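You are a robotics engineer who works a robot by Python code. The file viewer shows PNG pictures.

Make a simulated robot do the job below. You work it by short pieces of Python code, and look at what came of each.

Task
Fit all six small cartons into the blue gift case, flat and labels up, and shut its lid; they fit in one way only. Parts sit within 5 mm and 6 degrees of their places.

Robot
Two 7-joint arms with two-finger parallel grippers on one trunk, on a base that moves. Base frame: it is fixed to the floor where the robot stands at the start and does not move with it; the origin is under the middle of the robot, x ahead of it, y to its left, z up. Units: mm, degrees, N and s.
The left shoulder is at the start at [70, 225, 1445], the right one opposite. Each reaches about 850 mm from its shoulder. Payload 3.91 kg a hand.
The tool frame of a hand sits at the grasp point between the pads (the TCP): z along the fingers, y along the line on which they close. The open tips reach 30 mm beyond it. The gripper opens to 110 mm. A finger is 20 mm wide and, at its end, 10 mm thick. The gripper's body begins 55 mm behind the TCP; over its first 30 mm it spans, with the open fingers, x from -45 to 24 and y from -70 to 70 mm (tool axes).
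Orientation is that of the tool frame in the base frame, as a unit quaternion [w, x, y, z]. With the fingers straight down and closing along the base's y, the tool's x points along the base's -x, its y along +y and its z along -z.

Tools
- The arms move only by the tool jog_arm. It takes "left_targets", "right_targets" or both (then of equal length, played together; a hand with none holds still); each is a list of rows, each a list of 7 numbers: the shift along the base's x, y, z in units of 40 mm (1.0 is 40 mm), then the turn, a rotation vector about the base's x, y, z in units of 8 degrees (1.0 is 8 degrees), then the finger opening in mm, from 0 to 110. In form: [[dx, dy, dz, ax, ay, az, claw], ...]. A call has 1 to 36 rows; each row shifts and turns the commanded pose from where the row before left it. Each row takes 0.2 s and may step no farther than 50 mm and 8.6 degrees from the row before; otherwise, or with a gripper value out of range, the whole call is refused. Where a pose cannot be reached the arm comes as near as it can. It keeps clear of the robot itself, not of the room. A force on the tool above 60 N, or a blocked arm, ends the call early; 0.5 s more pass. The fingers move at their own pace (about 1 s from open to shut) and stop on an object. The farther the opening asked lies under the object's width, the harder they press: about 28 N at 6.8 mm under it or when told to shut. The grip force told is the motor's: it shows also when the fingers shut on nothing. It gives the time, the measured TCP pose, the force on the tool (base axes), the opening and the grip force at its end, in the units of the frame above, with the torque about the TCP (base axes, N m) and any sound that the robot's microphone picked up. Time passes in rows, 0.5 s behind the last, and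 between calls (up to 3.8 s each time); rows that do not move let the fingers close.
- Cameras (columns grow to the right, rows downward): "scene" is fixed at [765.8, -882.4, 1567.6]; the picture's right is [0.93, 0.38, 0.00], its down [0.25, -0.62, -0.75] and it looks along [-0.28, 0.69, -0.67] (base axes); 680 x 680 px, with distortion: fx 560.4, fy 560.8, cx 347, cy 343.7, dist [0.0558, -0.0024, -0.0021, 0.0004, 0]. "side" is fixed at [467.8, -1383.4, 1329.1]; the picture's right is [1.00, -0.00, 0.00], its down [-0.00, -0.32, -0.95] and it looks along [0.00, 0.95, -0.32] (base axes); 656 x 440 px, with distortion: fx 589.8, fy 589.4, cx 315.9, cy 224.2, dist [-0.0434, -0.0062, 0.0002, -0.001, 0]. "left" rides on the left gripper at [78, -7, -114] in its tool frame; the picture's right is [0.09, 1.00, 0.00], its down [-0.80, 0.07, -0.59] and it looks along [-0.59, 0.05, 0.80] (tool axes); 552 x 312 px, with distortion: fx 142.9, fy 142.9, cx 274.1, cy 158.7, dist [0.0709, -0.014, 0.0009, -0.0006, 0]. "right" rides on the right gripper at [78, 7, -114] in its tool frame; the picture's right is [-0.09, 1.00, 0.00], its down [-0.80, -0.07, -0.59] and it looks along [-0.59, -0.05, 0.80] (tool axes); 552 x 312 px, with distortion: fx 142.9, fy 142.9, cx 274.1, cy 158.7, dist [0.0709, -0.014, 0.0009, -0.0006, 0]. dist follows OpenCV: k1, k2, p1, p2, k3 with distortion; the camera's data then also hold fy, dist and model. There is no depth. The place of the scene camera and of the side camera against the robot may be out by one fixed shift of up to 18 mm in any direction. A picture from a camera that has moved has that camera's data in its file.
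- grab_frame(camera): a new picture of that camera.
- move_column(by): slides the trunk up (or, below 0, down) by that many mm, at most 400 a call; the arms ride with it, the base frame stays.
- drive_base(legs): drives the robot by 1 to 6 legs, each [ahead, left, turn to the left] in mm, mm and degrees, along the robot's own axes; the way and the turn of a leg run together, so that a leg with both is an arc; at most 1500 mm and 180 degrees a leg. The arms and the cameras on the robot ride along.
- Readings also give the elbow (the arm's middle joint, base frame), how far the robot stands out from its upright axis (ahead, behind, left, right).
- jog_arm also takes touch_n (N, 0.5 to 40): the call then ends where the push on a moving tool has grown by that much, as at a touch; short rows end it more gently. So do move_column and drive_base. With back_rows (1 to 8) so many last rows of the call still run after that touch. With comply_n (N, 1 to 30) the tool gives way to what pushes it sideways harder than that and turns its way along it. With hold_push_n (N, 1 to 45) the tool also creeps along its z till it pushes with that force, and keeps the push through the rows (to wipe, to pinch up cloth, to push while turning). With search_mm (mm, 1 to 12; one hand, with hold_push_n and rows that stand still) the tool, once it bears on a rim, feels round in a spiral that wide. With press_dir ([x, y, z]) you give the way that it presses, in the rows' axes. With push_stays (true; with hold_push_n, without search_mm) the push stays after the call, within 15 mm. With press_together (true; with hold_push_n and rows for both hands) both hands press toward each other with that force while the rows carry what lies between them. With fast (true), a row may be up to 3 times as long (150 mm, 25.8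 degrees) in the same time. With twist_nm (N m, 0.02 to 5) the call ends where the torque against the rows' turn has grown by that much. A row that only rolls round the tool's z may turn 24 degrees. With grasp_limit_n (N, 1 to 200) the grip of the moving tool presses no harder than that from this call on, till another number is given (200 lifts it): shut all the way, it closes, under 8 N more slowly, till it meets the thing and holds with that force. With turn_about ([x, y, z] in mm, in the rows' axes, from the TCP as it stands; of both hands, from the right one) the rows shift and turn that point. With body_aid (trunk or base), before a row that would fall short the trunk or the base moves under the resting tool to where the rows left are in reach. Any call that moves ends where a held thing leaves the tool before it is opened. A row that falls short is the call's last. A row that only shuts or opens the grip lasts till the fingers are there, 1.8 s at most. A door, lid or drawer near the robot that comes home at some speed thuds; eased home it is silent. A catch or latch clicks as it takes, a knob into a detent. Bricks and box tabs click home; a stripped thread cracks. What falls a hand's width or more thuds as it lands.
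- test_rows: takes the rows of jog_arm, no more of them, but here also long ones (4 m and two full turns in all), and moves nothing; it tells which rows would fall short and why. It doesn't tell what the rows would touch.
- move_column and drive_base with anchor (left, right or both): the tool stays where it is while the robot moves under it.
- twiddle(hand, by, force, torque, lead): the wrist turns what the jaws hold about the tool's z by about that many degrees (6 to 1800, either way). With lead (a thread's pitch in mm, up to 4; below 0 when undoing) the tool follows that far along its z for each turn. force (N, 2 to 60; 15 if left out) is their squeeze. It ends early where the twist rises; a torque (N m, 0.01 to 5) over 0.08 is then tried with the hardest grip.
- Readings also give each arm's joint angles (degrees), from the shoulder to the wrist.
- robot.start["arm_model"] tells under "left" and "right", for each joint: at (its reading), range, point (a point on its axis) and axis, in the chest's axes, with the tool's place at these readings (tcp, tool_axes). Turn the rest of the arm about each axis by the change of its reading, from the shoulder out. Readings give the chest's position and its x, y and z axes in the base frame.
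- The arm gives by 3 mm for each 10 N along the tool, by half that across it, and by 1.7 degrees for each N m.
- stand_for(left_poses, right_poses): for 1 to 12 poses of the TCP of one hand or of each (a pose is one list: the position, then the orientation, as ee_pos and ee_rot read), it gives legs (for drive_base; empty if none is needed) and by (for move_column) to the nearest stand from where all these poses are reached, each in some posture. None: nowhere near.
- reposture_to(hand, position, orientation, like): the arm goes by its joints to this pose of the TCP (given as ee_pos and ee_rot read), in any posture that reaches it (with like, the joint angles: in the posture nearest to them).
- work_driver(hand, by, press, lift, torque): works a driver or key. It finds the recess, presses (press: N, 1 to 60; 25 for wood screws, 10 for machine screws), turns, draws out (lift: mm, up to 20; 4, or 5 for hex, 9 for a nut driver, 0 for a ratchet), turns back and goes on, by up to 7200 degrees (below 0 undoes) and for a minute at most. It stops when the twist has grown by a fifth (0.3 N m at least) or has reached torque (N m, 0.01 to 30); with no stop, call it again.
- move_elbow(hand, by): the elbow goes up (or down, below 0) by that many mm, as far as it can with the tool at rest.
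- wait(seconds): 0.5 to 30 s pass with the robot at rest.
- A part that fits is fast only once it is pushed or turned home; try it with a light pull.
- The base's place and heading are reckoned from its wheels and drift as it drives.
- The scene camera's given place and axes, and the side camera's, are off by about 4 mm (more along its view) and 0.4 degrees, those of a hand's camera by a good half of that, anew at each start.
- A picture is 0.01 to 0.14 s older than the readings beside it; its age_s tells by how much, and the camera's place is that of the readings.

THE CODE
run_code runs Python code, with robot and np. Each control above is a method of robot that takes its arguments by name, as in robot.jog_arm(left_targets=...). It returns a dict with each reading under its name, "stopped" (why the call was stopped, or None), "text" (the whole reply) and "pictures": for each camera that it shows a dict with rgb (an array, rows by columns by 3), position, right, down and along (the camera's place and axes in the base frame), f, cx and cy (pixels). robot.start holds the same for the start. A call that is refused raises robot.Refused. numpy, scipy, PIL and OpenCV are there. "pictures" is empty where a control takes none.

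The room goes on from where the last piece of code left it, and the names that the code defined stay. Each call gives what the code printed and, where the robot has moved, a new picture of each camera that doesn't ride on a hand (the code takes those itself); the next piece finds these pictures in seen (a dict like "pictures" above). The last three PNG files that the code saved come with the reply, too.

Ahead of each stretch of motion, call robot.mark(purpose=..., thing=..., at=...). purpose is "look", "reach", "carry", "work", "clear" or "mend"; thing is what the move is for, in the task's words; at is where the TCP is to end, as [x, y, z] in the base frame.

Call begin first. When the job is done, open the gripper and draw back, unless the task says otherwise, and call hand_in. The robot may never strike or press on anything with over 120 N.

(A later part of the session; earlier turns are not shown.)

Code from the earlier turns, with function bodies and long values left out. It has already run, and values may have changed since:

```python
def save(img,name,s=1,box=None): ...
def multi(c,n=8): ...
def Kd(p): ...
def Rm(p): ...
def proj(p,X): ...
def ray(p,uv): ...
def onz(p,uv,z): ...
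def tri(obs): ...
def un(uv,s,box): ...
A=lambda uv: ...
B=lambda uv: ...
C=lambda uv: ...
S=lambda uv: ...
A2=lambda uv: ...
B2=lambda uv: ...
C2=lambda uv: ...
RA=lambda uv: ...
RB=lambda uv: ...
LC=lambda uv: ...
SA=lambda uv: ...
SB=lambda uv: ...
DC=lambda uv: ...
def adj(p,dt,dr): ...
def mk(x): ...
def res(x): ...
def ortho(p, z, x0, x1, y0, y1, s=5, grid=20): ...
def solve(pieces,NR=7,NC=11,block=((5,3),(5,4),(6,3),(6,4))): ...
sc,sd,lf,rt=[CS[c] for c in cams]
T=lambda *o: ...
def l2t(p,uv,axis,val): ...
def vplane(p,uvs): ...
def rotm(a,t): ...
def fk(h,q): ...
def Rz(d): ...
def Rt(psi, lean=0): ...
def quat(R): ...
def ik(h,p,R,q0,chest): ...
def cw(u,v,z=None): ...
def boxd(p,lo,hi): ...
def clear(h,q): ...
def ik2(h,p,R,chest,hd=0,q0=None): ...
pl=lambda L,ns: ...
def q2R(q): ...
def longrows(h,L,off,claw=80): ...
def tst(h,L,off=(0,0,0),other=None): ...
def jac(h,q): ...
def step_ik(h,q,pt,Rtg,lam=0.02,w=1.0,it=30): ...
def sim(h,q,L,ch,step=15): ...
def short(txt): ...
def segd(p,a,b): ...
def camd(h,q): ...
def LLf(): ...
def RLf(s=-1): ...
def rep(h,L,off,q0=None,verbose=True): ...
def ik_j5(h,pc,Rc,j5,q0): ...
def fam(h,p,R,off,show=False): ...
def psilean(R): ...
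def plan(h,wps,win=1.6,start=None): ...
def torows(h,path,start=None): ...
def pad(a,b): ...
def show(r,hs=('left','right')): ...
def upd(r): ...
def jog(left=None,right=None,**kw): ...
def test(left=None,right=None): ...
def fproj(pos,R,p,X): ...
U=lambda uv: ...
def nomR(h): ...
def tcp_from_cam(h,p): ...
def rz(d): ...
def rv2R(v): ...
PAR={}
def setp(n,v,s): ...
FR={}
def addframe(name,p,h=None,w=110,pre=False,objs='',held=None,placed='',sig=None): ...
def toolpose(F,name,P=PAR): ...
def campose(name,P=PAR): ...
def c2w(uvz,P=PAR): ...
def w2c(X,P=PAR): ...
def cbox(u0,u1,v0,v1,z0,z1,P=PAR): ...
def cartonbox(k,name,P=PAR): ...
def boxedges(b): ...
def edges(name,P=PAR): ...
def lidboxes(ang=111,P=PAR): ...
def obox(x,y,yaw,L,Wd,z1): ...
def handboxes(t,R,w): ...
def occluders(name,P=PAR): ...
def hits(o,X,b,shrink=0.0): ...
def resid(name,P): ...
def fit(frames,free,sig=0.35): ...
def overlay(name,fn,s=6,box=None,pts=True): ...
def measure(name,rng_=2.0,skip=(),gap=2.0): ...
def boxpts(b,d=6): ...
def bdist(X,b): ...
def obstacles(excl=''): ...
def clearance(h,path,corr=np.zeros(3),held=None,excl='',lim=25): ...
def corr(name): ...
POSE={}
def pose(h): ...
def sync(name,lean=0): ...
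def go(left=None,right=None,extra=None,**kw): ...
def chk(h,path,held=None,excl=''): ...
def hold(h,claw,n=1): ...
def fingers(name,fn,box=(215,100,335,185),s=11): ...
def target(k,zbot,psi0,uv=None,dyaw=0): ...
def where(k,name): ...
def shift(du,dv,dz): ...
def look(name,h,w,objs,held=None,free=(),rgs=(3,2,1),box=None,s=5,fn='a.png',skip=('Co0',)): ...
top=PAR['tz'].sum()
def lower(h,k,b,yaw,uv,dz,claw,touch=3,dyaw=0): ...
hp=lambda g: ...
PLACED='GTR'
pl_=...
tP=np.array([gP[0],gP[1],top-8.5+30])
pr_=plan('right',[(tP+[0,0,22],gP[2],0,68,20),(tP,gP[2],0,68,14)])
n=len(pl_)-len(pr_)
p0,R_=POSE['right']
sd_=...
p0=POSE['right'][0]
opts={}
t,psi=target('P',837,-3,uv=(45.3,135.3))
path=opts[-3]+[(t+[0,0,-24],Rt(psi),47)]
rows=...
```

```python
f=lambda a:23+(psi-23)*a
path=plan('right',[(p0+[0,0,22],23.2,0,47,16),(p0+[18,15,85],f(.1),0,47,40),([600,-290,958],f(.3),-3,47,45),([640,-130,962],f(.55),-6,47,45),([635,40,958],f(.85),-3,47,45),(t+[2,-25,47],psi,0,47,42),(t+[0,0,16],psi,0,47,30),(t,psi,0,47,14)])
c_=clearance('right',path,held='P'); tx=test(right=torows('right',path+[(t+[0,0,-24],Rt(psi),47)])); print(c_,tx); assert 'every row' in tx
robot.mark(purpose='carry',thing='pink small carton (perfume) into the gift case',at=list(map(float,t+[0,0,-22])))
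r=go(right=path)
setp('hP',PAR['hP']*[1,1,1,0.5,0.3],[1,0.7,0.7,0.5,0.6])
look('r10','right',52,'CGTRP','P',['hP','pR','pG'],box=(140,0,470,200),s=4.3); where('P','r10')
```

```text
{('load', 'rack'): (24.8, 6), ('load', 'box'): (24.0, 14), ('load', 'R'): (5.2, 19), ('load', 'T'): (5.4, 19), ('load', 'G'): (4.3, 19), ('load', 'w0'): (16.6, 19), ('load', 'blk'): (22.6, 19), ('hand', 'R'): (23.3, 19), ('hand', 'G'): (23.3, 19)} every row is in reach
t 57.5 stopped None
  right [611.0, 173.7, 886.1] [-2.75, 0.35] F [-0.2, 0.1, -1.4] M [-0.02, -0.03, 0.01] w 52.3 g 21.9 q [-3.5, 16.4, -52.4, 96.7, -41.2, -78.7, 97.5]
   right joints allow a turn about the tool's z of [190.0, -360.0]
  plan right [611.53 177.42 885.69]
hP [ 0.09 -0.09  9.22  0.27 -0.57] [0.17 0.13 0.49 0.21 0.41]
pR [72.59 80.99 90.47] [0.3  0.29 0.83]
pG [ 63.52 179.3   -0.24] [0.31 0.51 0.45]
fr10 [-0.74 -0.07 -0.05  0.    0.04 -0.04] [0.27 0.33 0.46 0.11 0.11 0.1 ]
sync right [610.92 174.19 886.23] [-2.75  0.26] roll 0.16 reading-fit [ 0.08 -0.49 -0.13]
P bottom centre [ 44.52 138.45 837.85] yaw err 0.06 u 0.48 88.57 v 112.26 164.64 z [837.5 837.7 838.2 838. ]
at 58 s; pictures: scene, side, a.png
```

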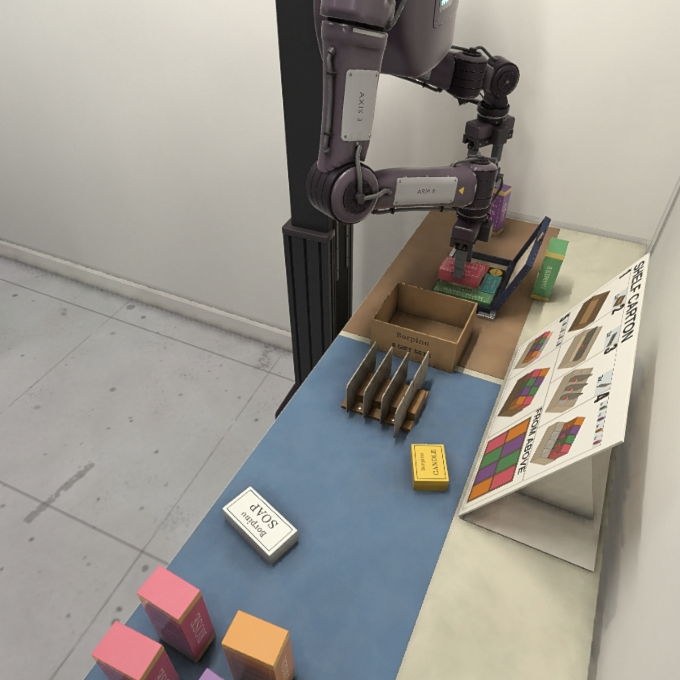

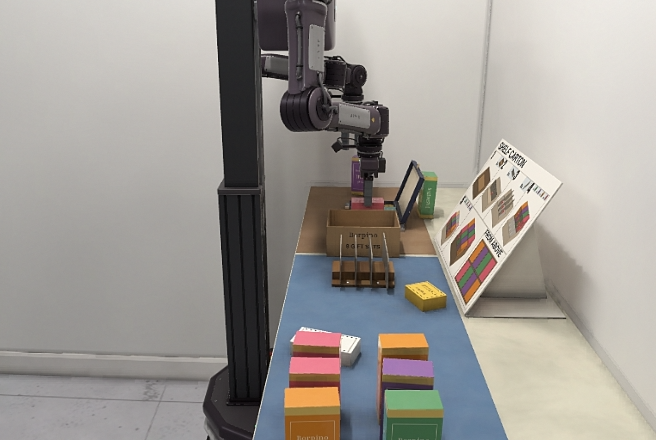

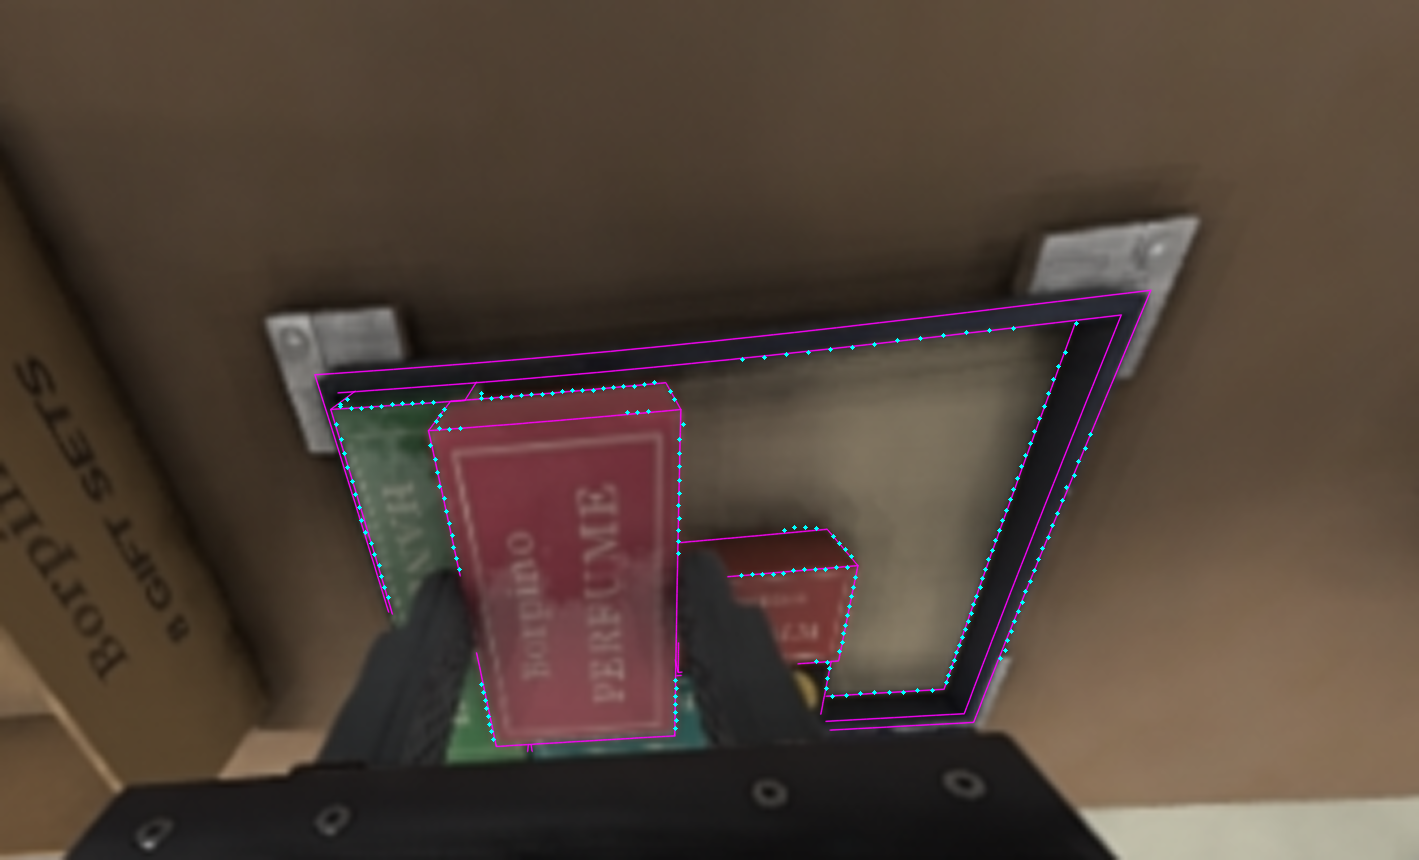

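```python
b,yaw=where('P','r10'); PAR['pG']=np.array([63.5,179.8,-0.55])
r=lower('right','P',b,yaw,(45.4,135.0),-23.0,47,touch=3)
look('r11','right',52,'CGTRP','P',[],box=(140,0,470,200),s=4.3); where('P','r11')
```

```text
P bottom centre [ 44.52 138.45 837.85] yaw err 0.06 u 0.48 88.57 v 112.26 164.64 z [837.5 837.7 838.2 838. ]
t 59.7 stopped None
  right [611.8, 177.0, 863.5] [-2.75, 0.35] F [0.7, 0.5, -0.5] M [0.0, -0.03, -0.01] w 52.3 g 21.7 q [-0.1, 16.8, -57.1, 92.0, -37.1, -74.7, 97.3]
   right joints allow a turn about the tool's z of [180.0, -360.0]
  plan right [611.98 177.58 863.23]
fr11 [-0.27  0.06  1.34 -0.03  0.04  0.03] [0.11 0.17 0.2  0.1  0.11 0.06]
sync right [611.19 177.83 863.86] [-2.89  0.24] roll 0.08 reading-fit [ 0.61 -0.83 -0.36]
P bottom centre [ 44.62 134.86 815.49] yaw err -0.08 u 0.58 88.67 v 108.66 161.06 z [815.2 815.3 815.8 815.7]
at 60 s; pictures: scene, side, a.png
```

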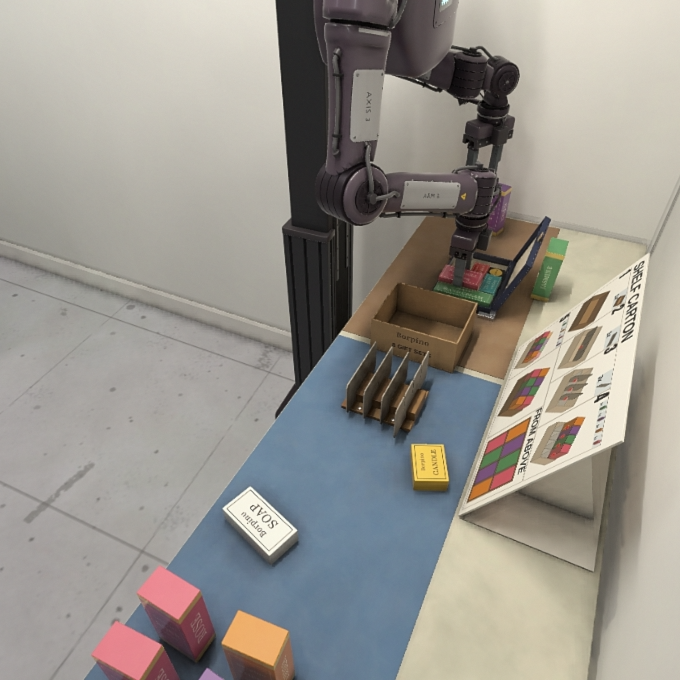

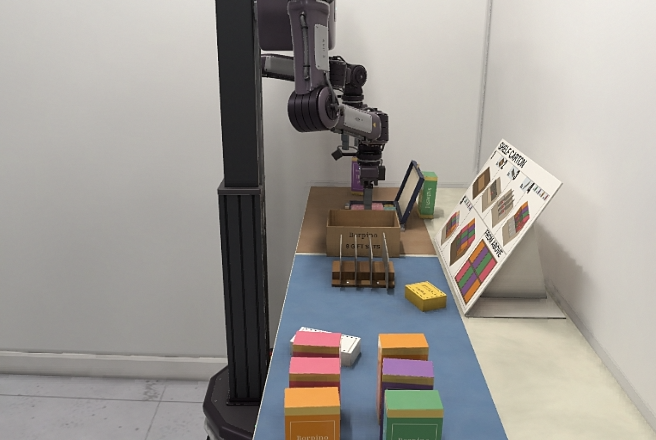

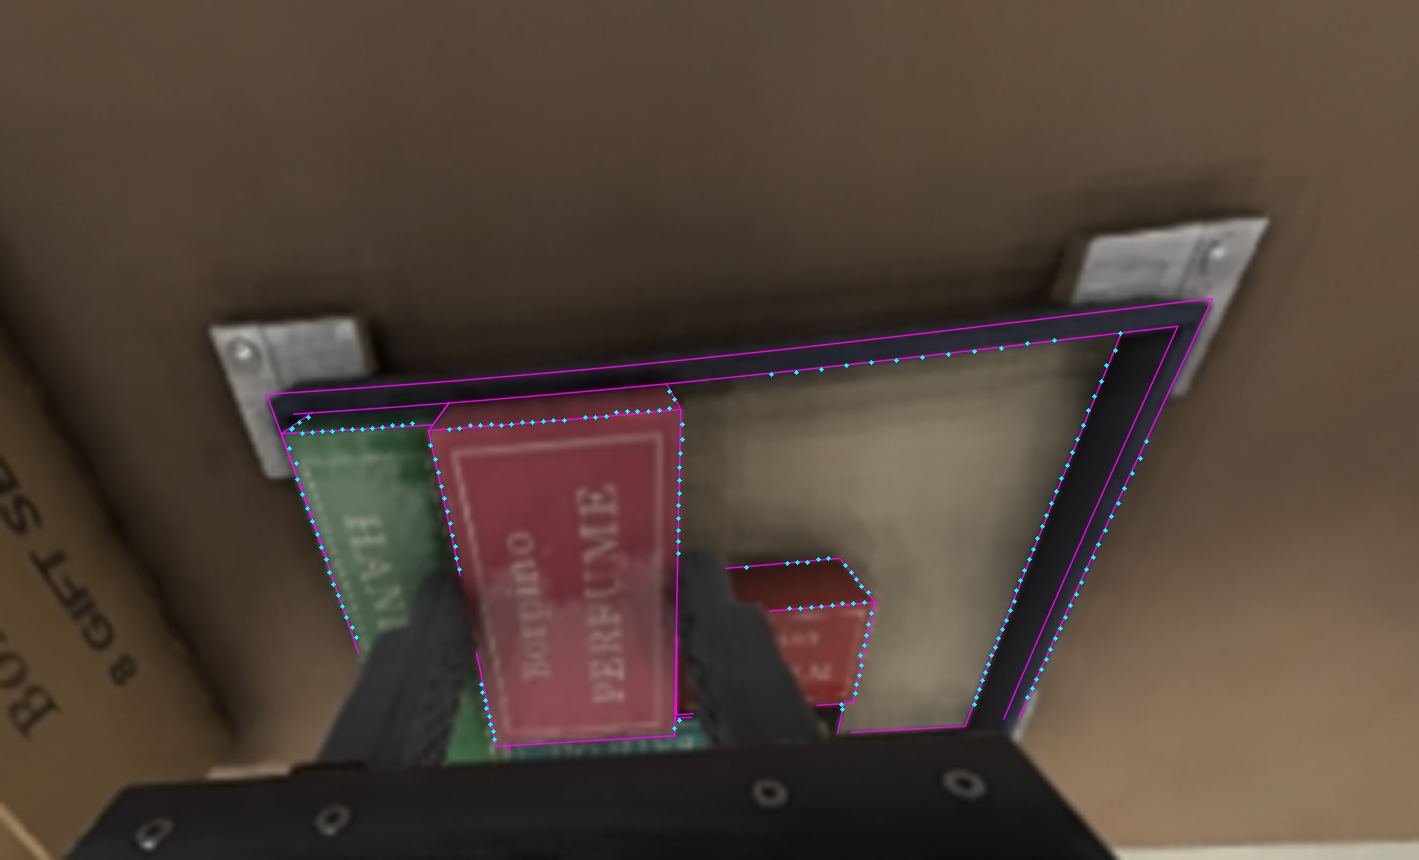

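```python
p0,R_=POSE['right']; d=shift(0.5,0.5,-0.6)
r=go(right=[(p0+d,R_,47),(p0+d,R_,61)])
setp('pP',[45,135.2,0],[1.5,1.5,1.5]); PLACED='GTRP'
look('r12','right',61,'CGTRP',None,['pP','pR'],box=(140,0,470,200),s=4.3)
p0,R_=POSE['right']; gW=PAR['W']; a=np.radians(gW[2]); tW=np.array([gW[0]+13.5*np.cos(a),gW[1]+13.5*np.sin(a)-2.5,top-10.5+30])
pr_=plan('right',[(p0+[0,0,20],-3,0,61,18),(p0+[10,-45,68],-5,-3,64,40),([640,-20,938],-9,-8,68,45),([630,-180,938],-13,-8,70,45),([560,-380,925],-19,-2,72,45),(tW+[4,16,48],gW[2],0,72,42),(tW+[0,0,22],gW[2],0,72,28),(tW,gW[2],0,72,15)])
chk('right',pr_)
```

```text
t 60.8 stopped None
  right [612.7, 178.2, 863.5] [-2.75, 0.35] F [0.7, 0.0, -1.5] M [-0.02, -0.02, -0.04] w 61.4 g 0.2 q [-0.1, 16.6, -56.9, 91.7, -37.2, -74.7, 97.2]
   right joints allow a turn about the tool's z of [180.0, -360.0]
  plan right [611.67 177.31 863.26]
pP [ 45.25 134.69   0.26] [0.14 0.28 0.38]
pR [72.25 81.39 90.26] [0.34 0.26 0.88]
fr12 [-0.8   0.03  0.94  0.02  0.04 -0.02] [0.11 0.22 0.23 0.11 0.11 0.06]
sync right [612.17 177.96 863.38] [-2.84  0.29] roll 0.14 reading-fit [0.53 0.24 0.12]
right 23 rows; every row is in reach {('hand', 'P'): (5.7, 0), ('hand', 'R'): (3.7, 0), ('hand', 'G'): (3.7, 0), ('hand', 'rack'): (19.3, 13), ('hand', 'W'): (7.4, 21)}
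at 61 s; pictures: scene, side, a.png
```

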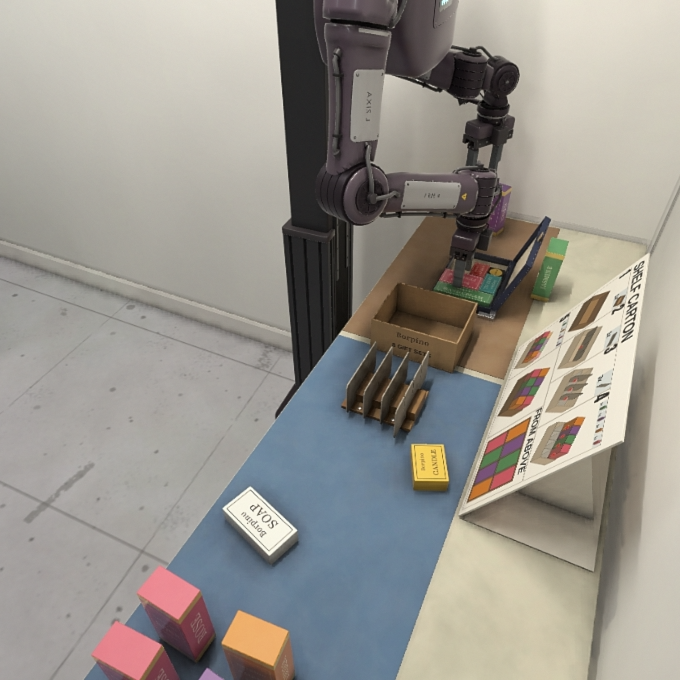

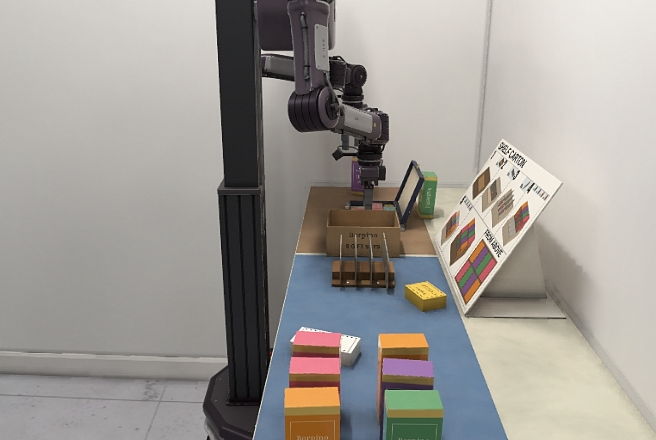

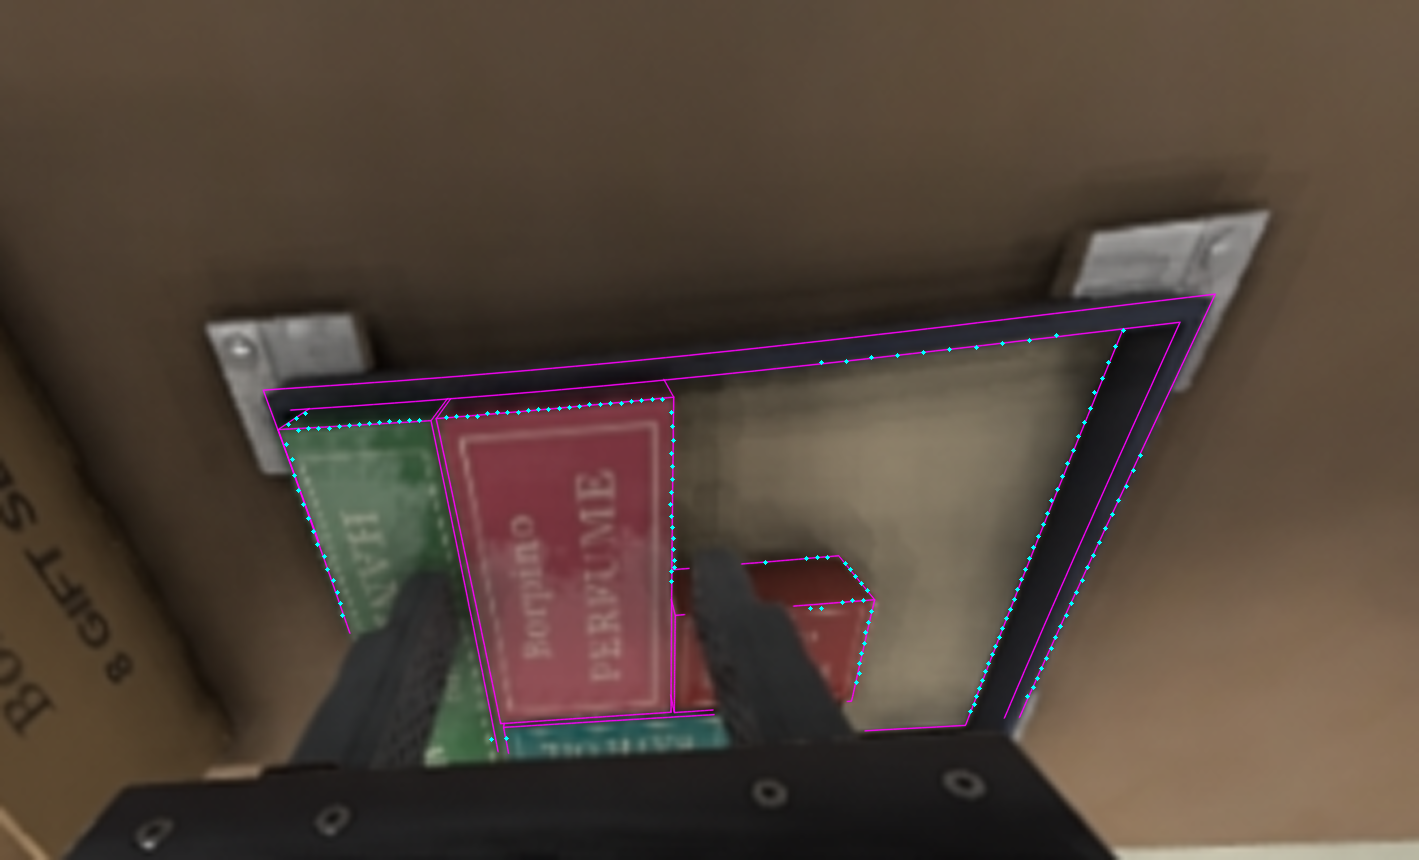

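```python
robot.mark(purpose='reach',thing='white small carton (soap)',at=list(map(float,tW)))
r=go(right=pr_)
addframe('r13',multi('right'),'right',72,False,'W',placed=PLACED); setp('W',PAR['W']+[0,-3,0],[4,4,1])
for rg in (5,3,1.5,1): measure('r13',rg); sd_=fit(['r13'],['W','fr13'])
sync('r13'); overlay('r13','a.png',6,(160,20,390,200)); t,R_=toolpose(FR['r13'],'r13'); gW=PAR['W']
print(gW,PAR['fr13'],'carton in tool',R_.T@(np.r_[gW[:2],top]-t))
```

```text
t 66.3 stopped None
  right [494.4, -525.9, 846.2] [-21.79, 0.31] F [0.3, 0.4, 0.1] M [0.0, 0.0, -0.04] w 72.0 g 0.0 q [-14.2, 56.0, 3.6, 24.3, -55.3, -2.7, 39.9]
   right joints allow a turn about the tool's z of [320.0, -310.0]
  plan right [ 494.66 -524.78  846.42]
sync right [ 495.71 -526.17  845.63] [-21.71   0.3 ] roll 0.34 reading-fit [-1.31  0.27  0.57]
[ 482.38 -521.08  -21.59] [-0.01  0.04  0.44  0.01  0.03 -0.  ] carton in tool [14.17 -0.3  18.78]
at 66 s; pictures: scene, side, a.png
```

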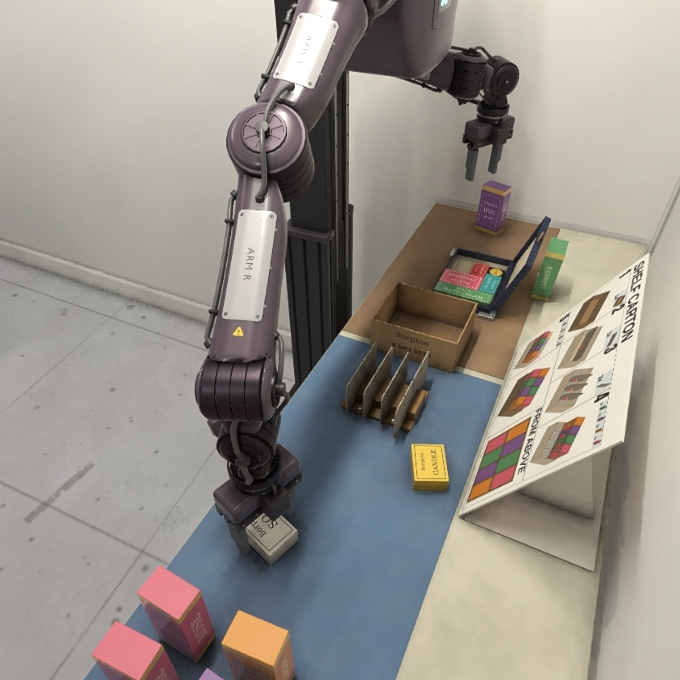

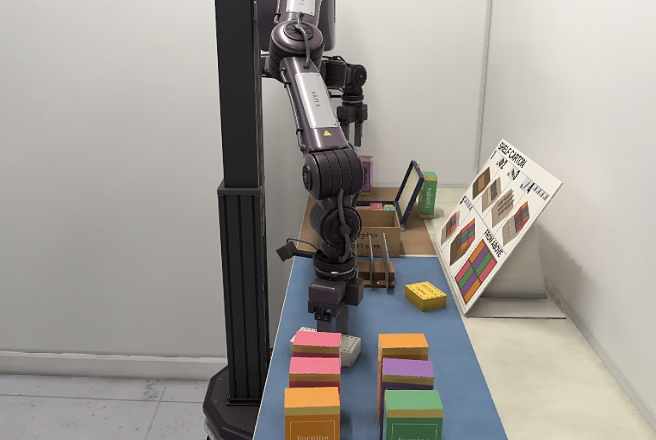

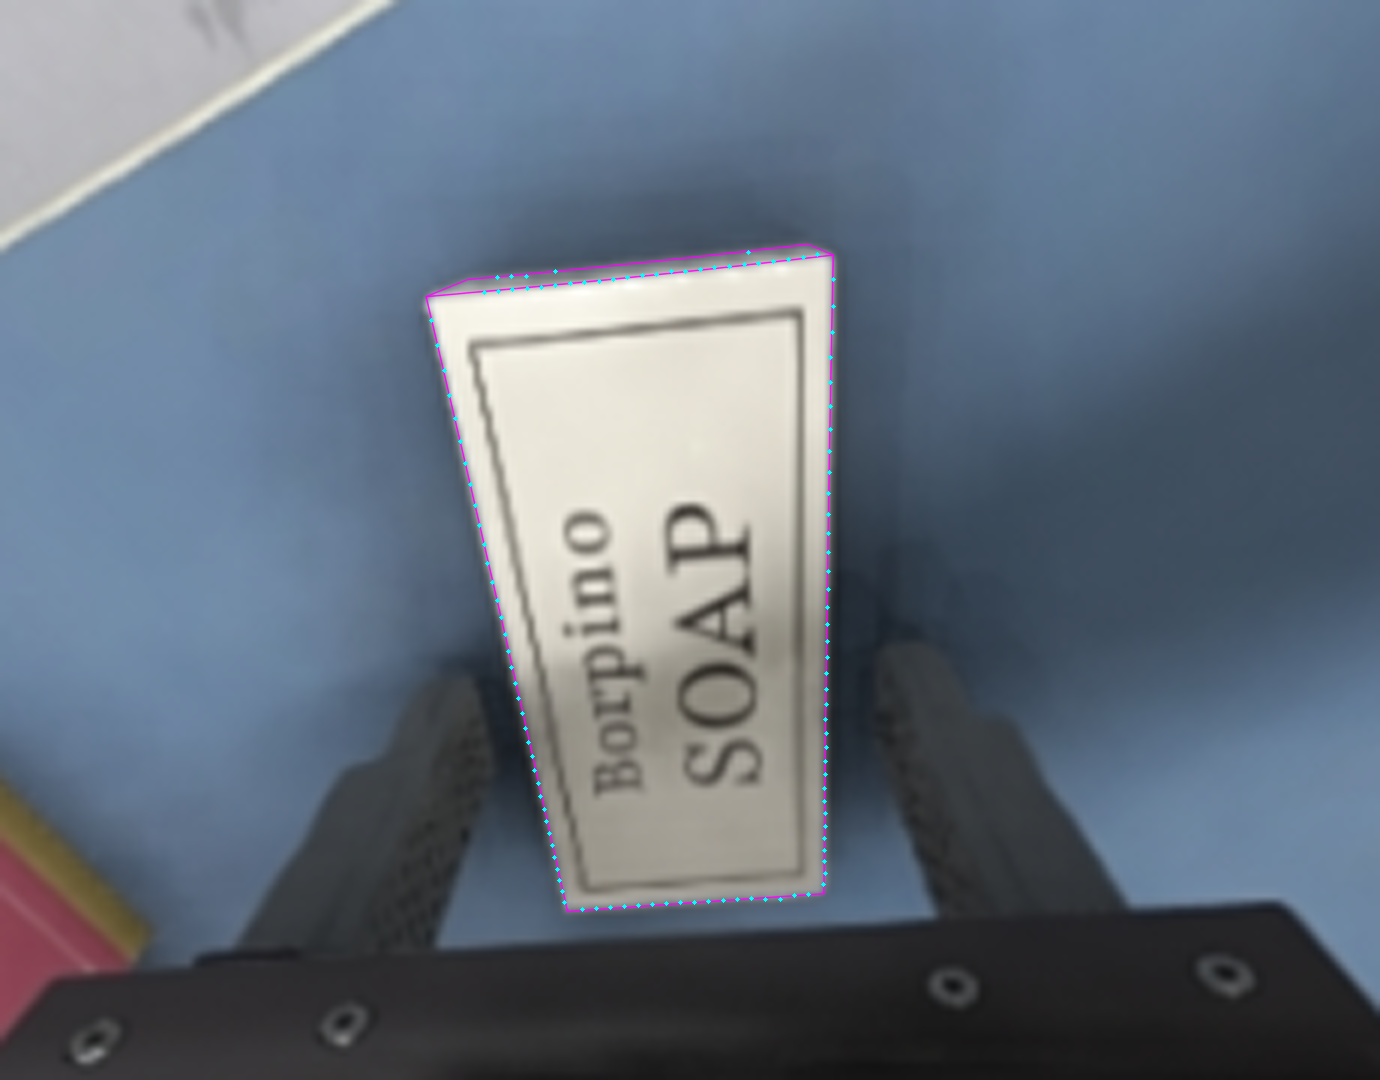

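```python
r=go(right=hold('right',46.5))
setp('hW',[14.2,0,10.8,0,0],[1.5,1,0.7,0.7,0.4])
addframe('r14',multi('right'),'right',52,False,'W',held='W',placed=PLACED)
for rg in (3,2,1): measure('r14',rg); sd_=fit(['r14'],['hW'])
print(PAR['hW'],sd_)
p0=POSE['right'][0]; opts={}
for ps in (87,-93):
    t,psi=target('W',837,ps,uv=(27.4,54.3)); f=lambda a:-21.7+(psi+21.7)*a
    opts[ps]=plan('right',[(p0+[0,0,22],-21.7,0,46.5,16),(p0+[25,50,75],f(.06),0,46.5,40),([590,-340,955],f(.25),0,46.5,45),([640,-140,960],f(.5),0,46.5,45),([625,70,955],f(.8),0,46.5,45),(t+[2,-50,45],f(.97),0,46.5,42),(t+[0,0,16],psi,0,46.5,30),(t,psi,0,46.5,14)])
    chk('right',opts[ps]+[(t+[0,0,-33],Rt(psi),46.5)],held='W')
```

```text
t 67.4 stopped None
  right [494.0, -525.4, 845.8] [-21.79, 0.56] F [-0.7, 0.4, -0.3] M [0.01, -0.02, -0.01] w 52.5 g 22.0 q [-13.9, 55.9, 3.4, 23.9, -55.4, -2.6, 39.7]
   left_mean force [-0.01, -0.12, -0.04]
   right_mean force [0.0, -0.17, 0.1]
   right joints allow a turn about the tool's z of [320.0, -310.0]
  plan right [ 495.71 -526.17  845.63]
[13.75 -0.07 11.77 -0.27 -0.45] {'hW': array([0.07, 0.09, 0.37, 0.14, 0.21])}
right 26 rows; every row is in reach {('load', 'box'): (23.4, 18), ('load', 'P'): (0.9, 25), ('load', 'R'): (1.5, 25), ('load', 'w0'): (1.2, 25), ('load', 'w2'): (1.2, 25), ('hand', 'R'): (4.5, 25), ('hand', 'w0'): (1.3, 25)}
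right 25 rows; right hand would fall short: row 14, 15, 16 (row 14: joint 5, 7 at its end (1 is at the shoulder); short by 12.0 mm and 1.0 degrees; another posture of the arm reaches the last pose; with body_aid the robot looks for a place from which the rows are in reach) {('load', 'P'): (1.1, 24), ('load', 'R'): (1.5, 24), ('hand', 'R'): (-8.2, 24), ('load', 'w0'): (1.2, 24), ('load', 'w2'): (1.1, 24), ('hand', 'w0'): (1.4, 24)}
at 67 s; pictures: scene, side
```

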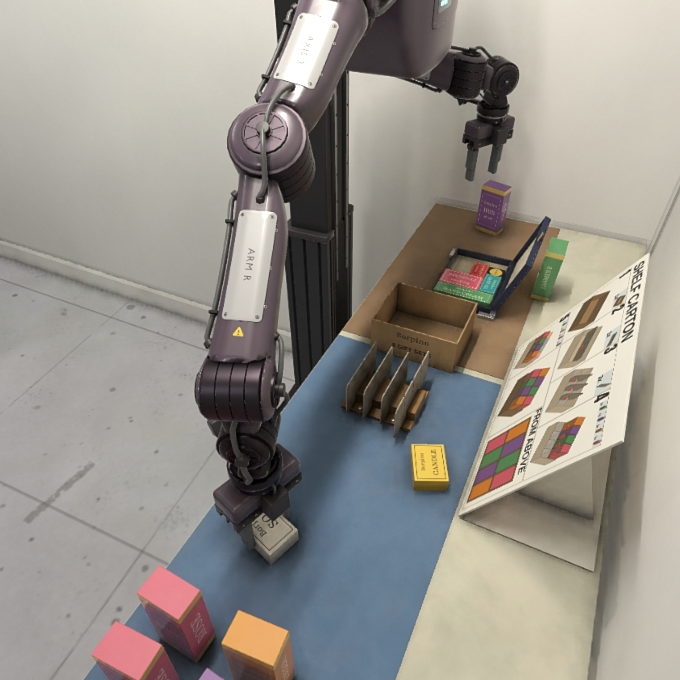

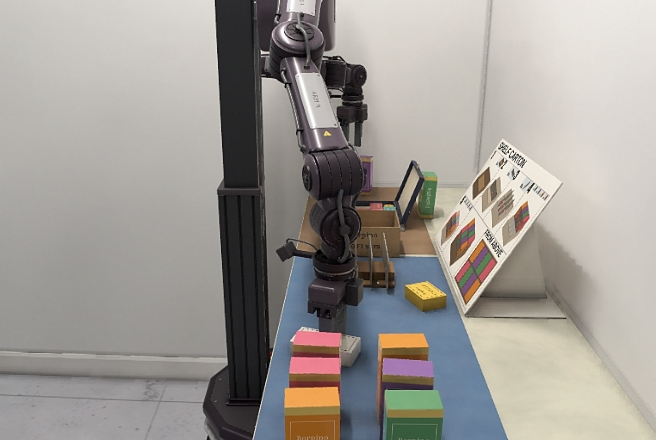

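```python
t,psi=target('W',837,87,uv=(27.4,54.3))
robot.mark(purpose='carry',thing='white small carton (soap) into the gift case',at=list(map(float,t+[0,0,-32])))
r=go(right=opts[87])
setp('hW',[13.9,-0.05,11.3,-0.15,-0.3],[1,0.7,0.7,0.5,1.0])
look('r15','right',52,'CGTRPW','W',['hW','pR','pP'],box=(130,0,460,200),s=4.3); where('W','r15')
```

```text
t 73.4 stopped None
  right [598.8, 273.4, 882.2] [86.51, 0.41] F [0.2, -0.7, -1.8] M [0.02, -0.01, -0.02] w 52.5 g 22.2 q [45.2, -6.0, -107.3, 75.6, -66.6, -39.9, 83.9]
   right joints allow a turn about the tool's z of [240.0, -100.0]
  plan right [599.03 272.7  882.83]
hW [13.71 -0.09 11.73 -0.11 -0.41] [0.15 0.1  0.24 0.15 0.33]
pR [71.9  80.88 89.64] [0.17 0.28 0.53]
pP [ 45.07 138.36  -0.05] [0.14 0.18 0.24]
fr15 [ 0.3  -1.81  0.5  -0.03  0.05  0.04] [0.23 0.21 0.28 0.1  0.11 0.09]
sync right [597.43 272.7  882.91] [86.44  0.29] roll 0.35 reading-fit [ 1.37  0.7  -0.71]
W bottom centre [ 25.49  54.6  837.12] yaw err -0.36 u -1.08 52.06 v 1.34 107.86 z [836.8 837.2 837.4 837.1]
at 73 s; pictures: scene, side, a.png
```

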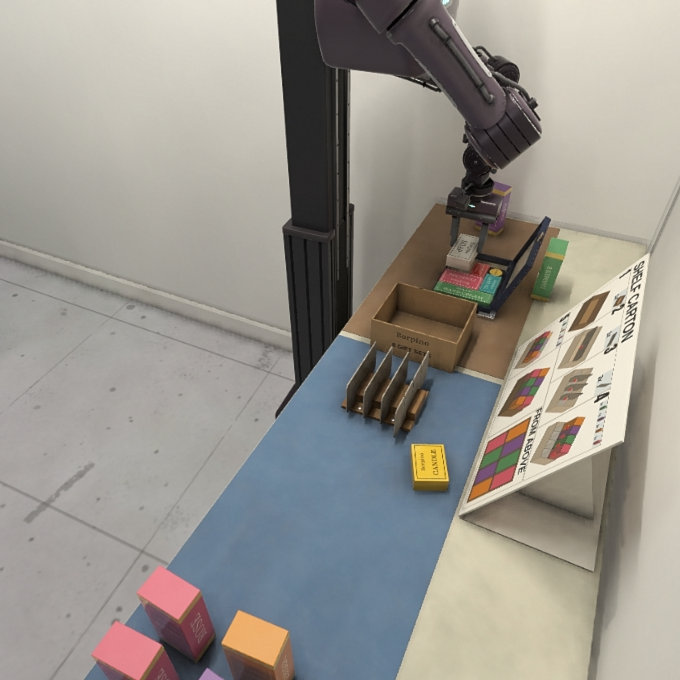

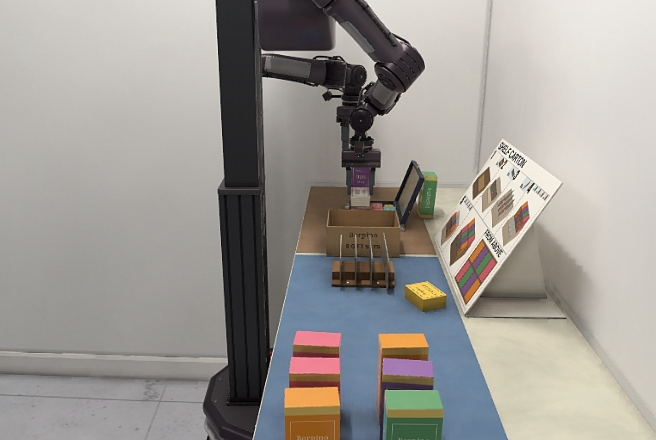

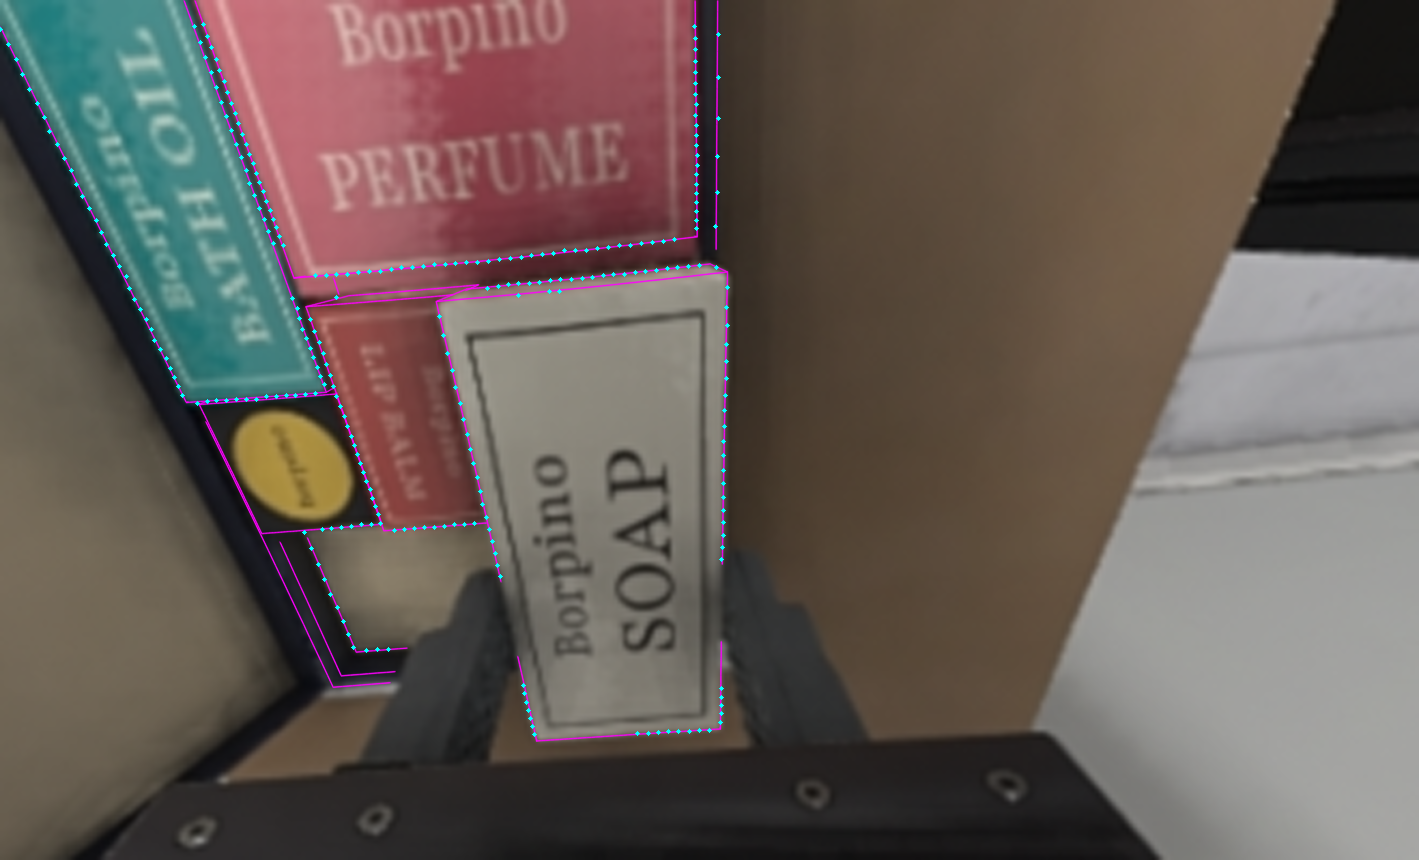

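```python
setp('pP',[45.2,134.7,0.1],[1,1,1])
for rg in (1.2,0.8): measure('r15',rg,skip=('Co0',)); fit(['r15'],['hW','pR','pP','fr15'])
print(PAR['pP'],PAR['pR']); where('W','r15')
fs=['sc0','l0','l1','r1','l2','r5','r6','l5','l8','l11','r10','r11','r12','r15']
for n in ['l8','l11','r10','r11','r12']: measure(n,1.0,skip=('Co0','R_3','T_3') if n[0]=='l' else ('Co0',))
free=['case','cdim','block','tz','odo','mleft','mright','hG','hT','hR','hP','hW','pG','pT','pR','pP']+['f'+n for n in fs]
sd_=fit(fs,free)
for n in ['case','cdim','block','tz','mright','hW','pG','pT','pR','pP']: print(n,PAR[n],sd_[n])
b,yaw=where('W','r15'); sync('r15'); overlay('r15','a.png',8,(165,30,320,180),pts=False)
```

```text
[ 45.07 134.7   -0.09] [71.91 80.86 89.54]
W bottom centre [ 25.5   54.49 837.2 ] yaw err -0.36 u -1.07 52.07 v 1.23 107.75 z [836.9 837.2 837.5 837.2]
case [573.82 314.87  -2.97] [0.19 0.22 0.08]
cdim [125.82 197.4    4.8  804.21 819.25] [0.18 0.32 0.22 0.48 0.51]
block [ 90.77  55.37  88.65 827.73] [0.17 0.21 0.18 0.52]
tz [798.56  27.66] [0.56 0.22]
mright [-1.47  0.71 -0.54 -0.07  0.   -0.28] [0.41 0.38 0.44 0.08 0.09 0.08]
hW [14.23 -0.13 11.75 -0.19 -0.44] [0.38 0.3  0.49 0.18 0.63]
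pG [ 63.2  179.45  -0.48] [0.2  0.23 0.14]
pT [107.85 124.94  89.89] [0.17 0.2  0.21]
pR [71.97 81.2  89.86] [0.17 0.2  0.38]
pP [ 45.03 134.5    0.08] [0.17 0.32 0.3 ]
W bottom centre [ 25.51  54.41 836.74] yaw err -0.38 u -1.08 52.1 v 1.14 107.68 z [836.4 836.7 837.1 836.7]
sync right [597.5  273.4  882.59] [86.46  0.27] roll 0.35 reading-fit [ 1.3  -0.   -0.39]
at 73 s; pictures: a.png
```

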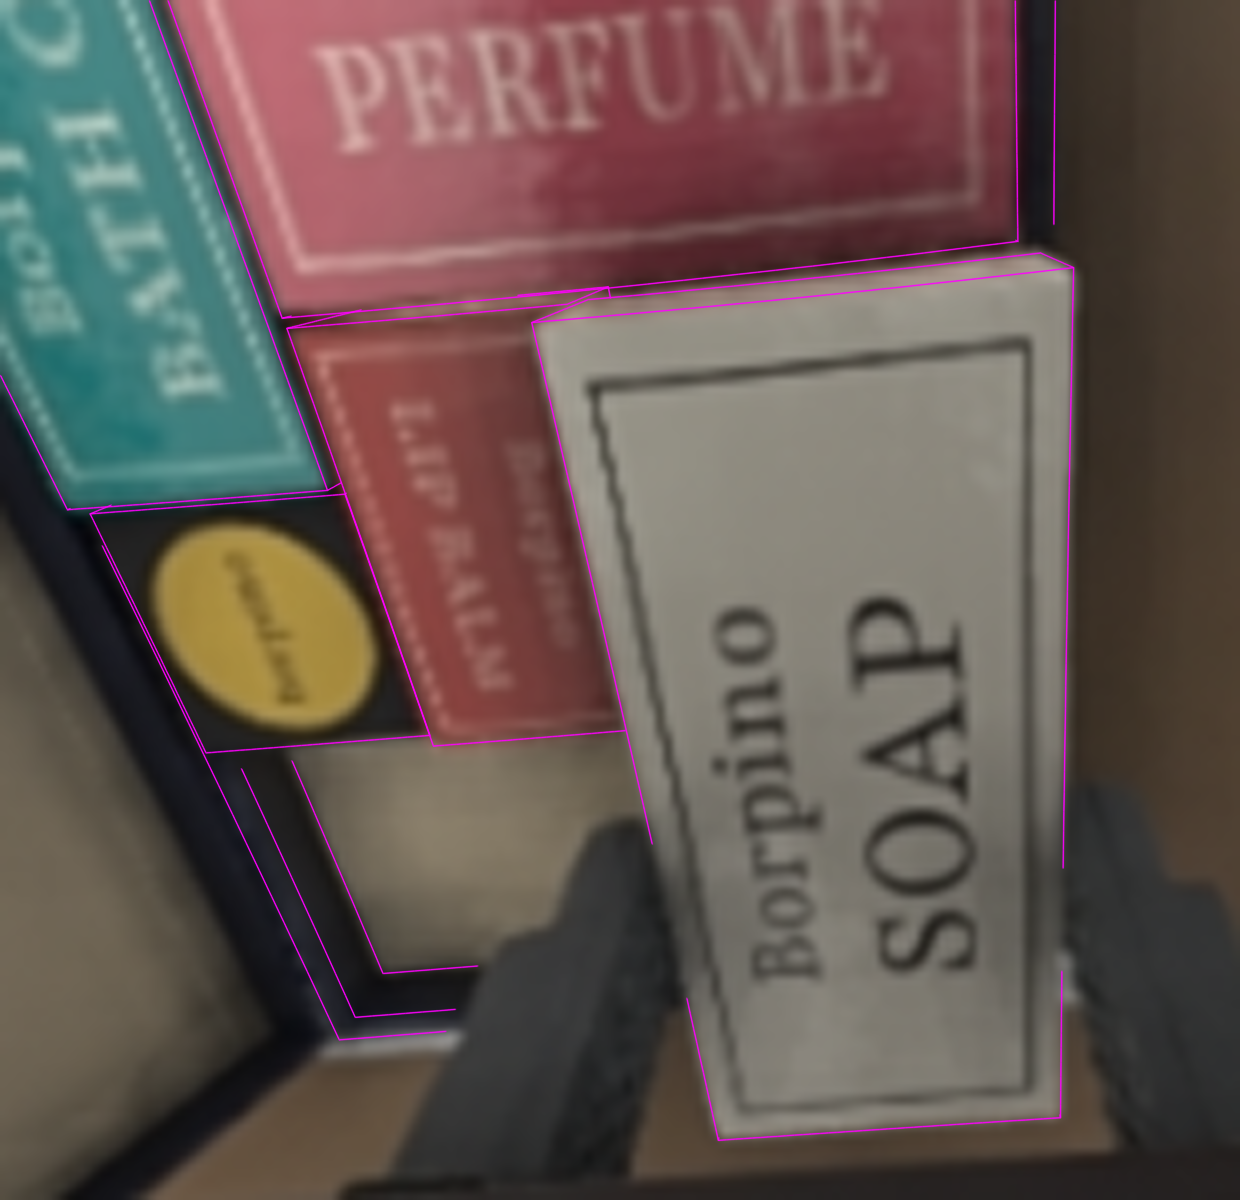

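```python
def lower2(h,b,yaw,seq,claw,touch=3):
    p0,R_=POSE[h]; psi=psilean(R_)[0]-yaw
    return go(**{h:[(p0+shift(u-b[0],v-b[1],z-b[2]),Rt(psi),claw) for u,v,z in seq]},touch_n=touch)
r=lower2('right',b,yaw,[(27,53.7,836.5),(27,53.7,834.5),(27,53.7,830.5),(27.3,54.1,826),(27.7,54.5,822.5),(27.7,54.5,818),(27.5,54.4,813.5),(27.1,54.2,809),(27.0,54.1,806),(27.0,54.1,804.4)],46.5)
look('r16','right',52,'CGTRPW','W',[],box=(130,0,460,200),s=4.3,rgs=(2,1.2,0.8)); where('W','r16')
```

```text
t 75.7 stopped None
  right [601.3, 274.2, 851.1] [86.92, 0.49] F [-0.2, -0.2, -1.9] M [0.03, -0.01, 0.0] w 52.5 g 22.1 q [43.2, -7.3, -109.9, 69.0, -60.3, -38.4, 77.7]
   right joints allow a turn about the tool's z of [230.0, -70.0]
  plan right [599.   273.64 850.25]
fr16 [-1.24  0.01 -0.16 -0.02  0.08 -0.01] [0.14 0.14 0.2  0.09 0.1  0.07]
sync right [599.54 274.16 850.96] [86.92  0.43] roll 0.41 reading-fit [1.76 0.04 0.14]
W bottom centre [ 27.57  53.68 805.15] yaw err 0.08 u 1.26 53.88 v 0.55 106.81 z [804.9 805.3 805.3 805. ]
at 76 s; pictures: scene, side, a.png
```

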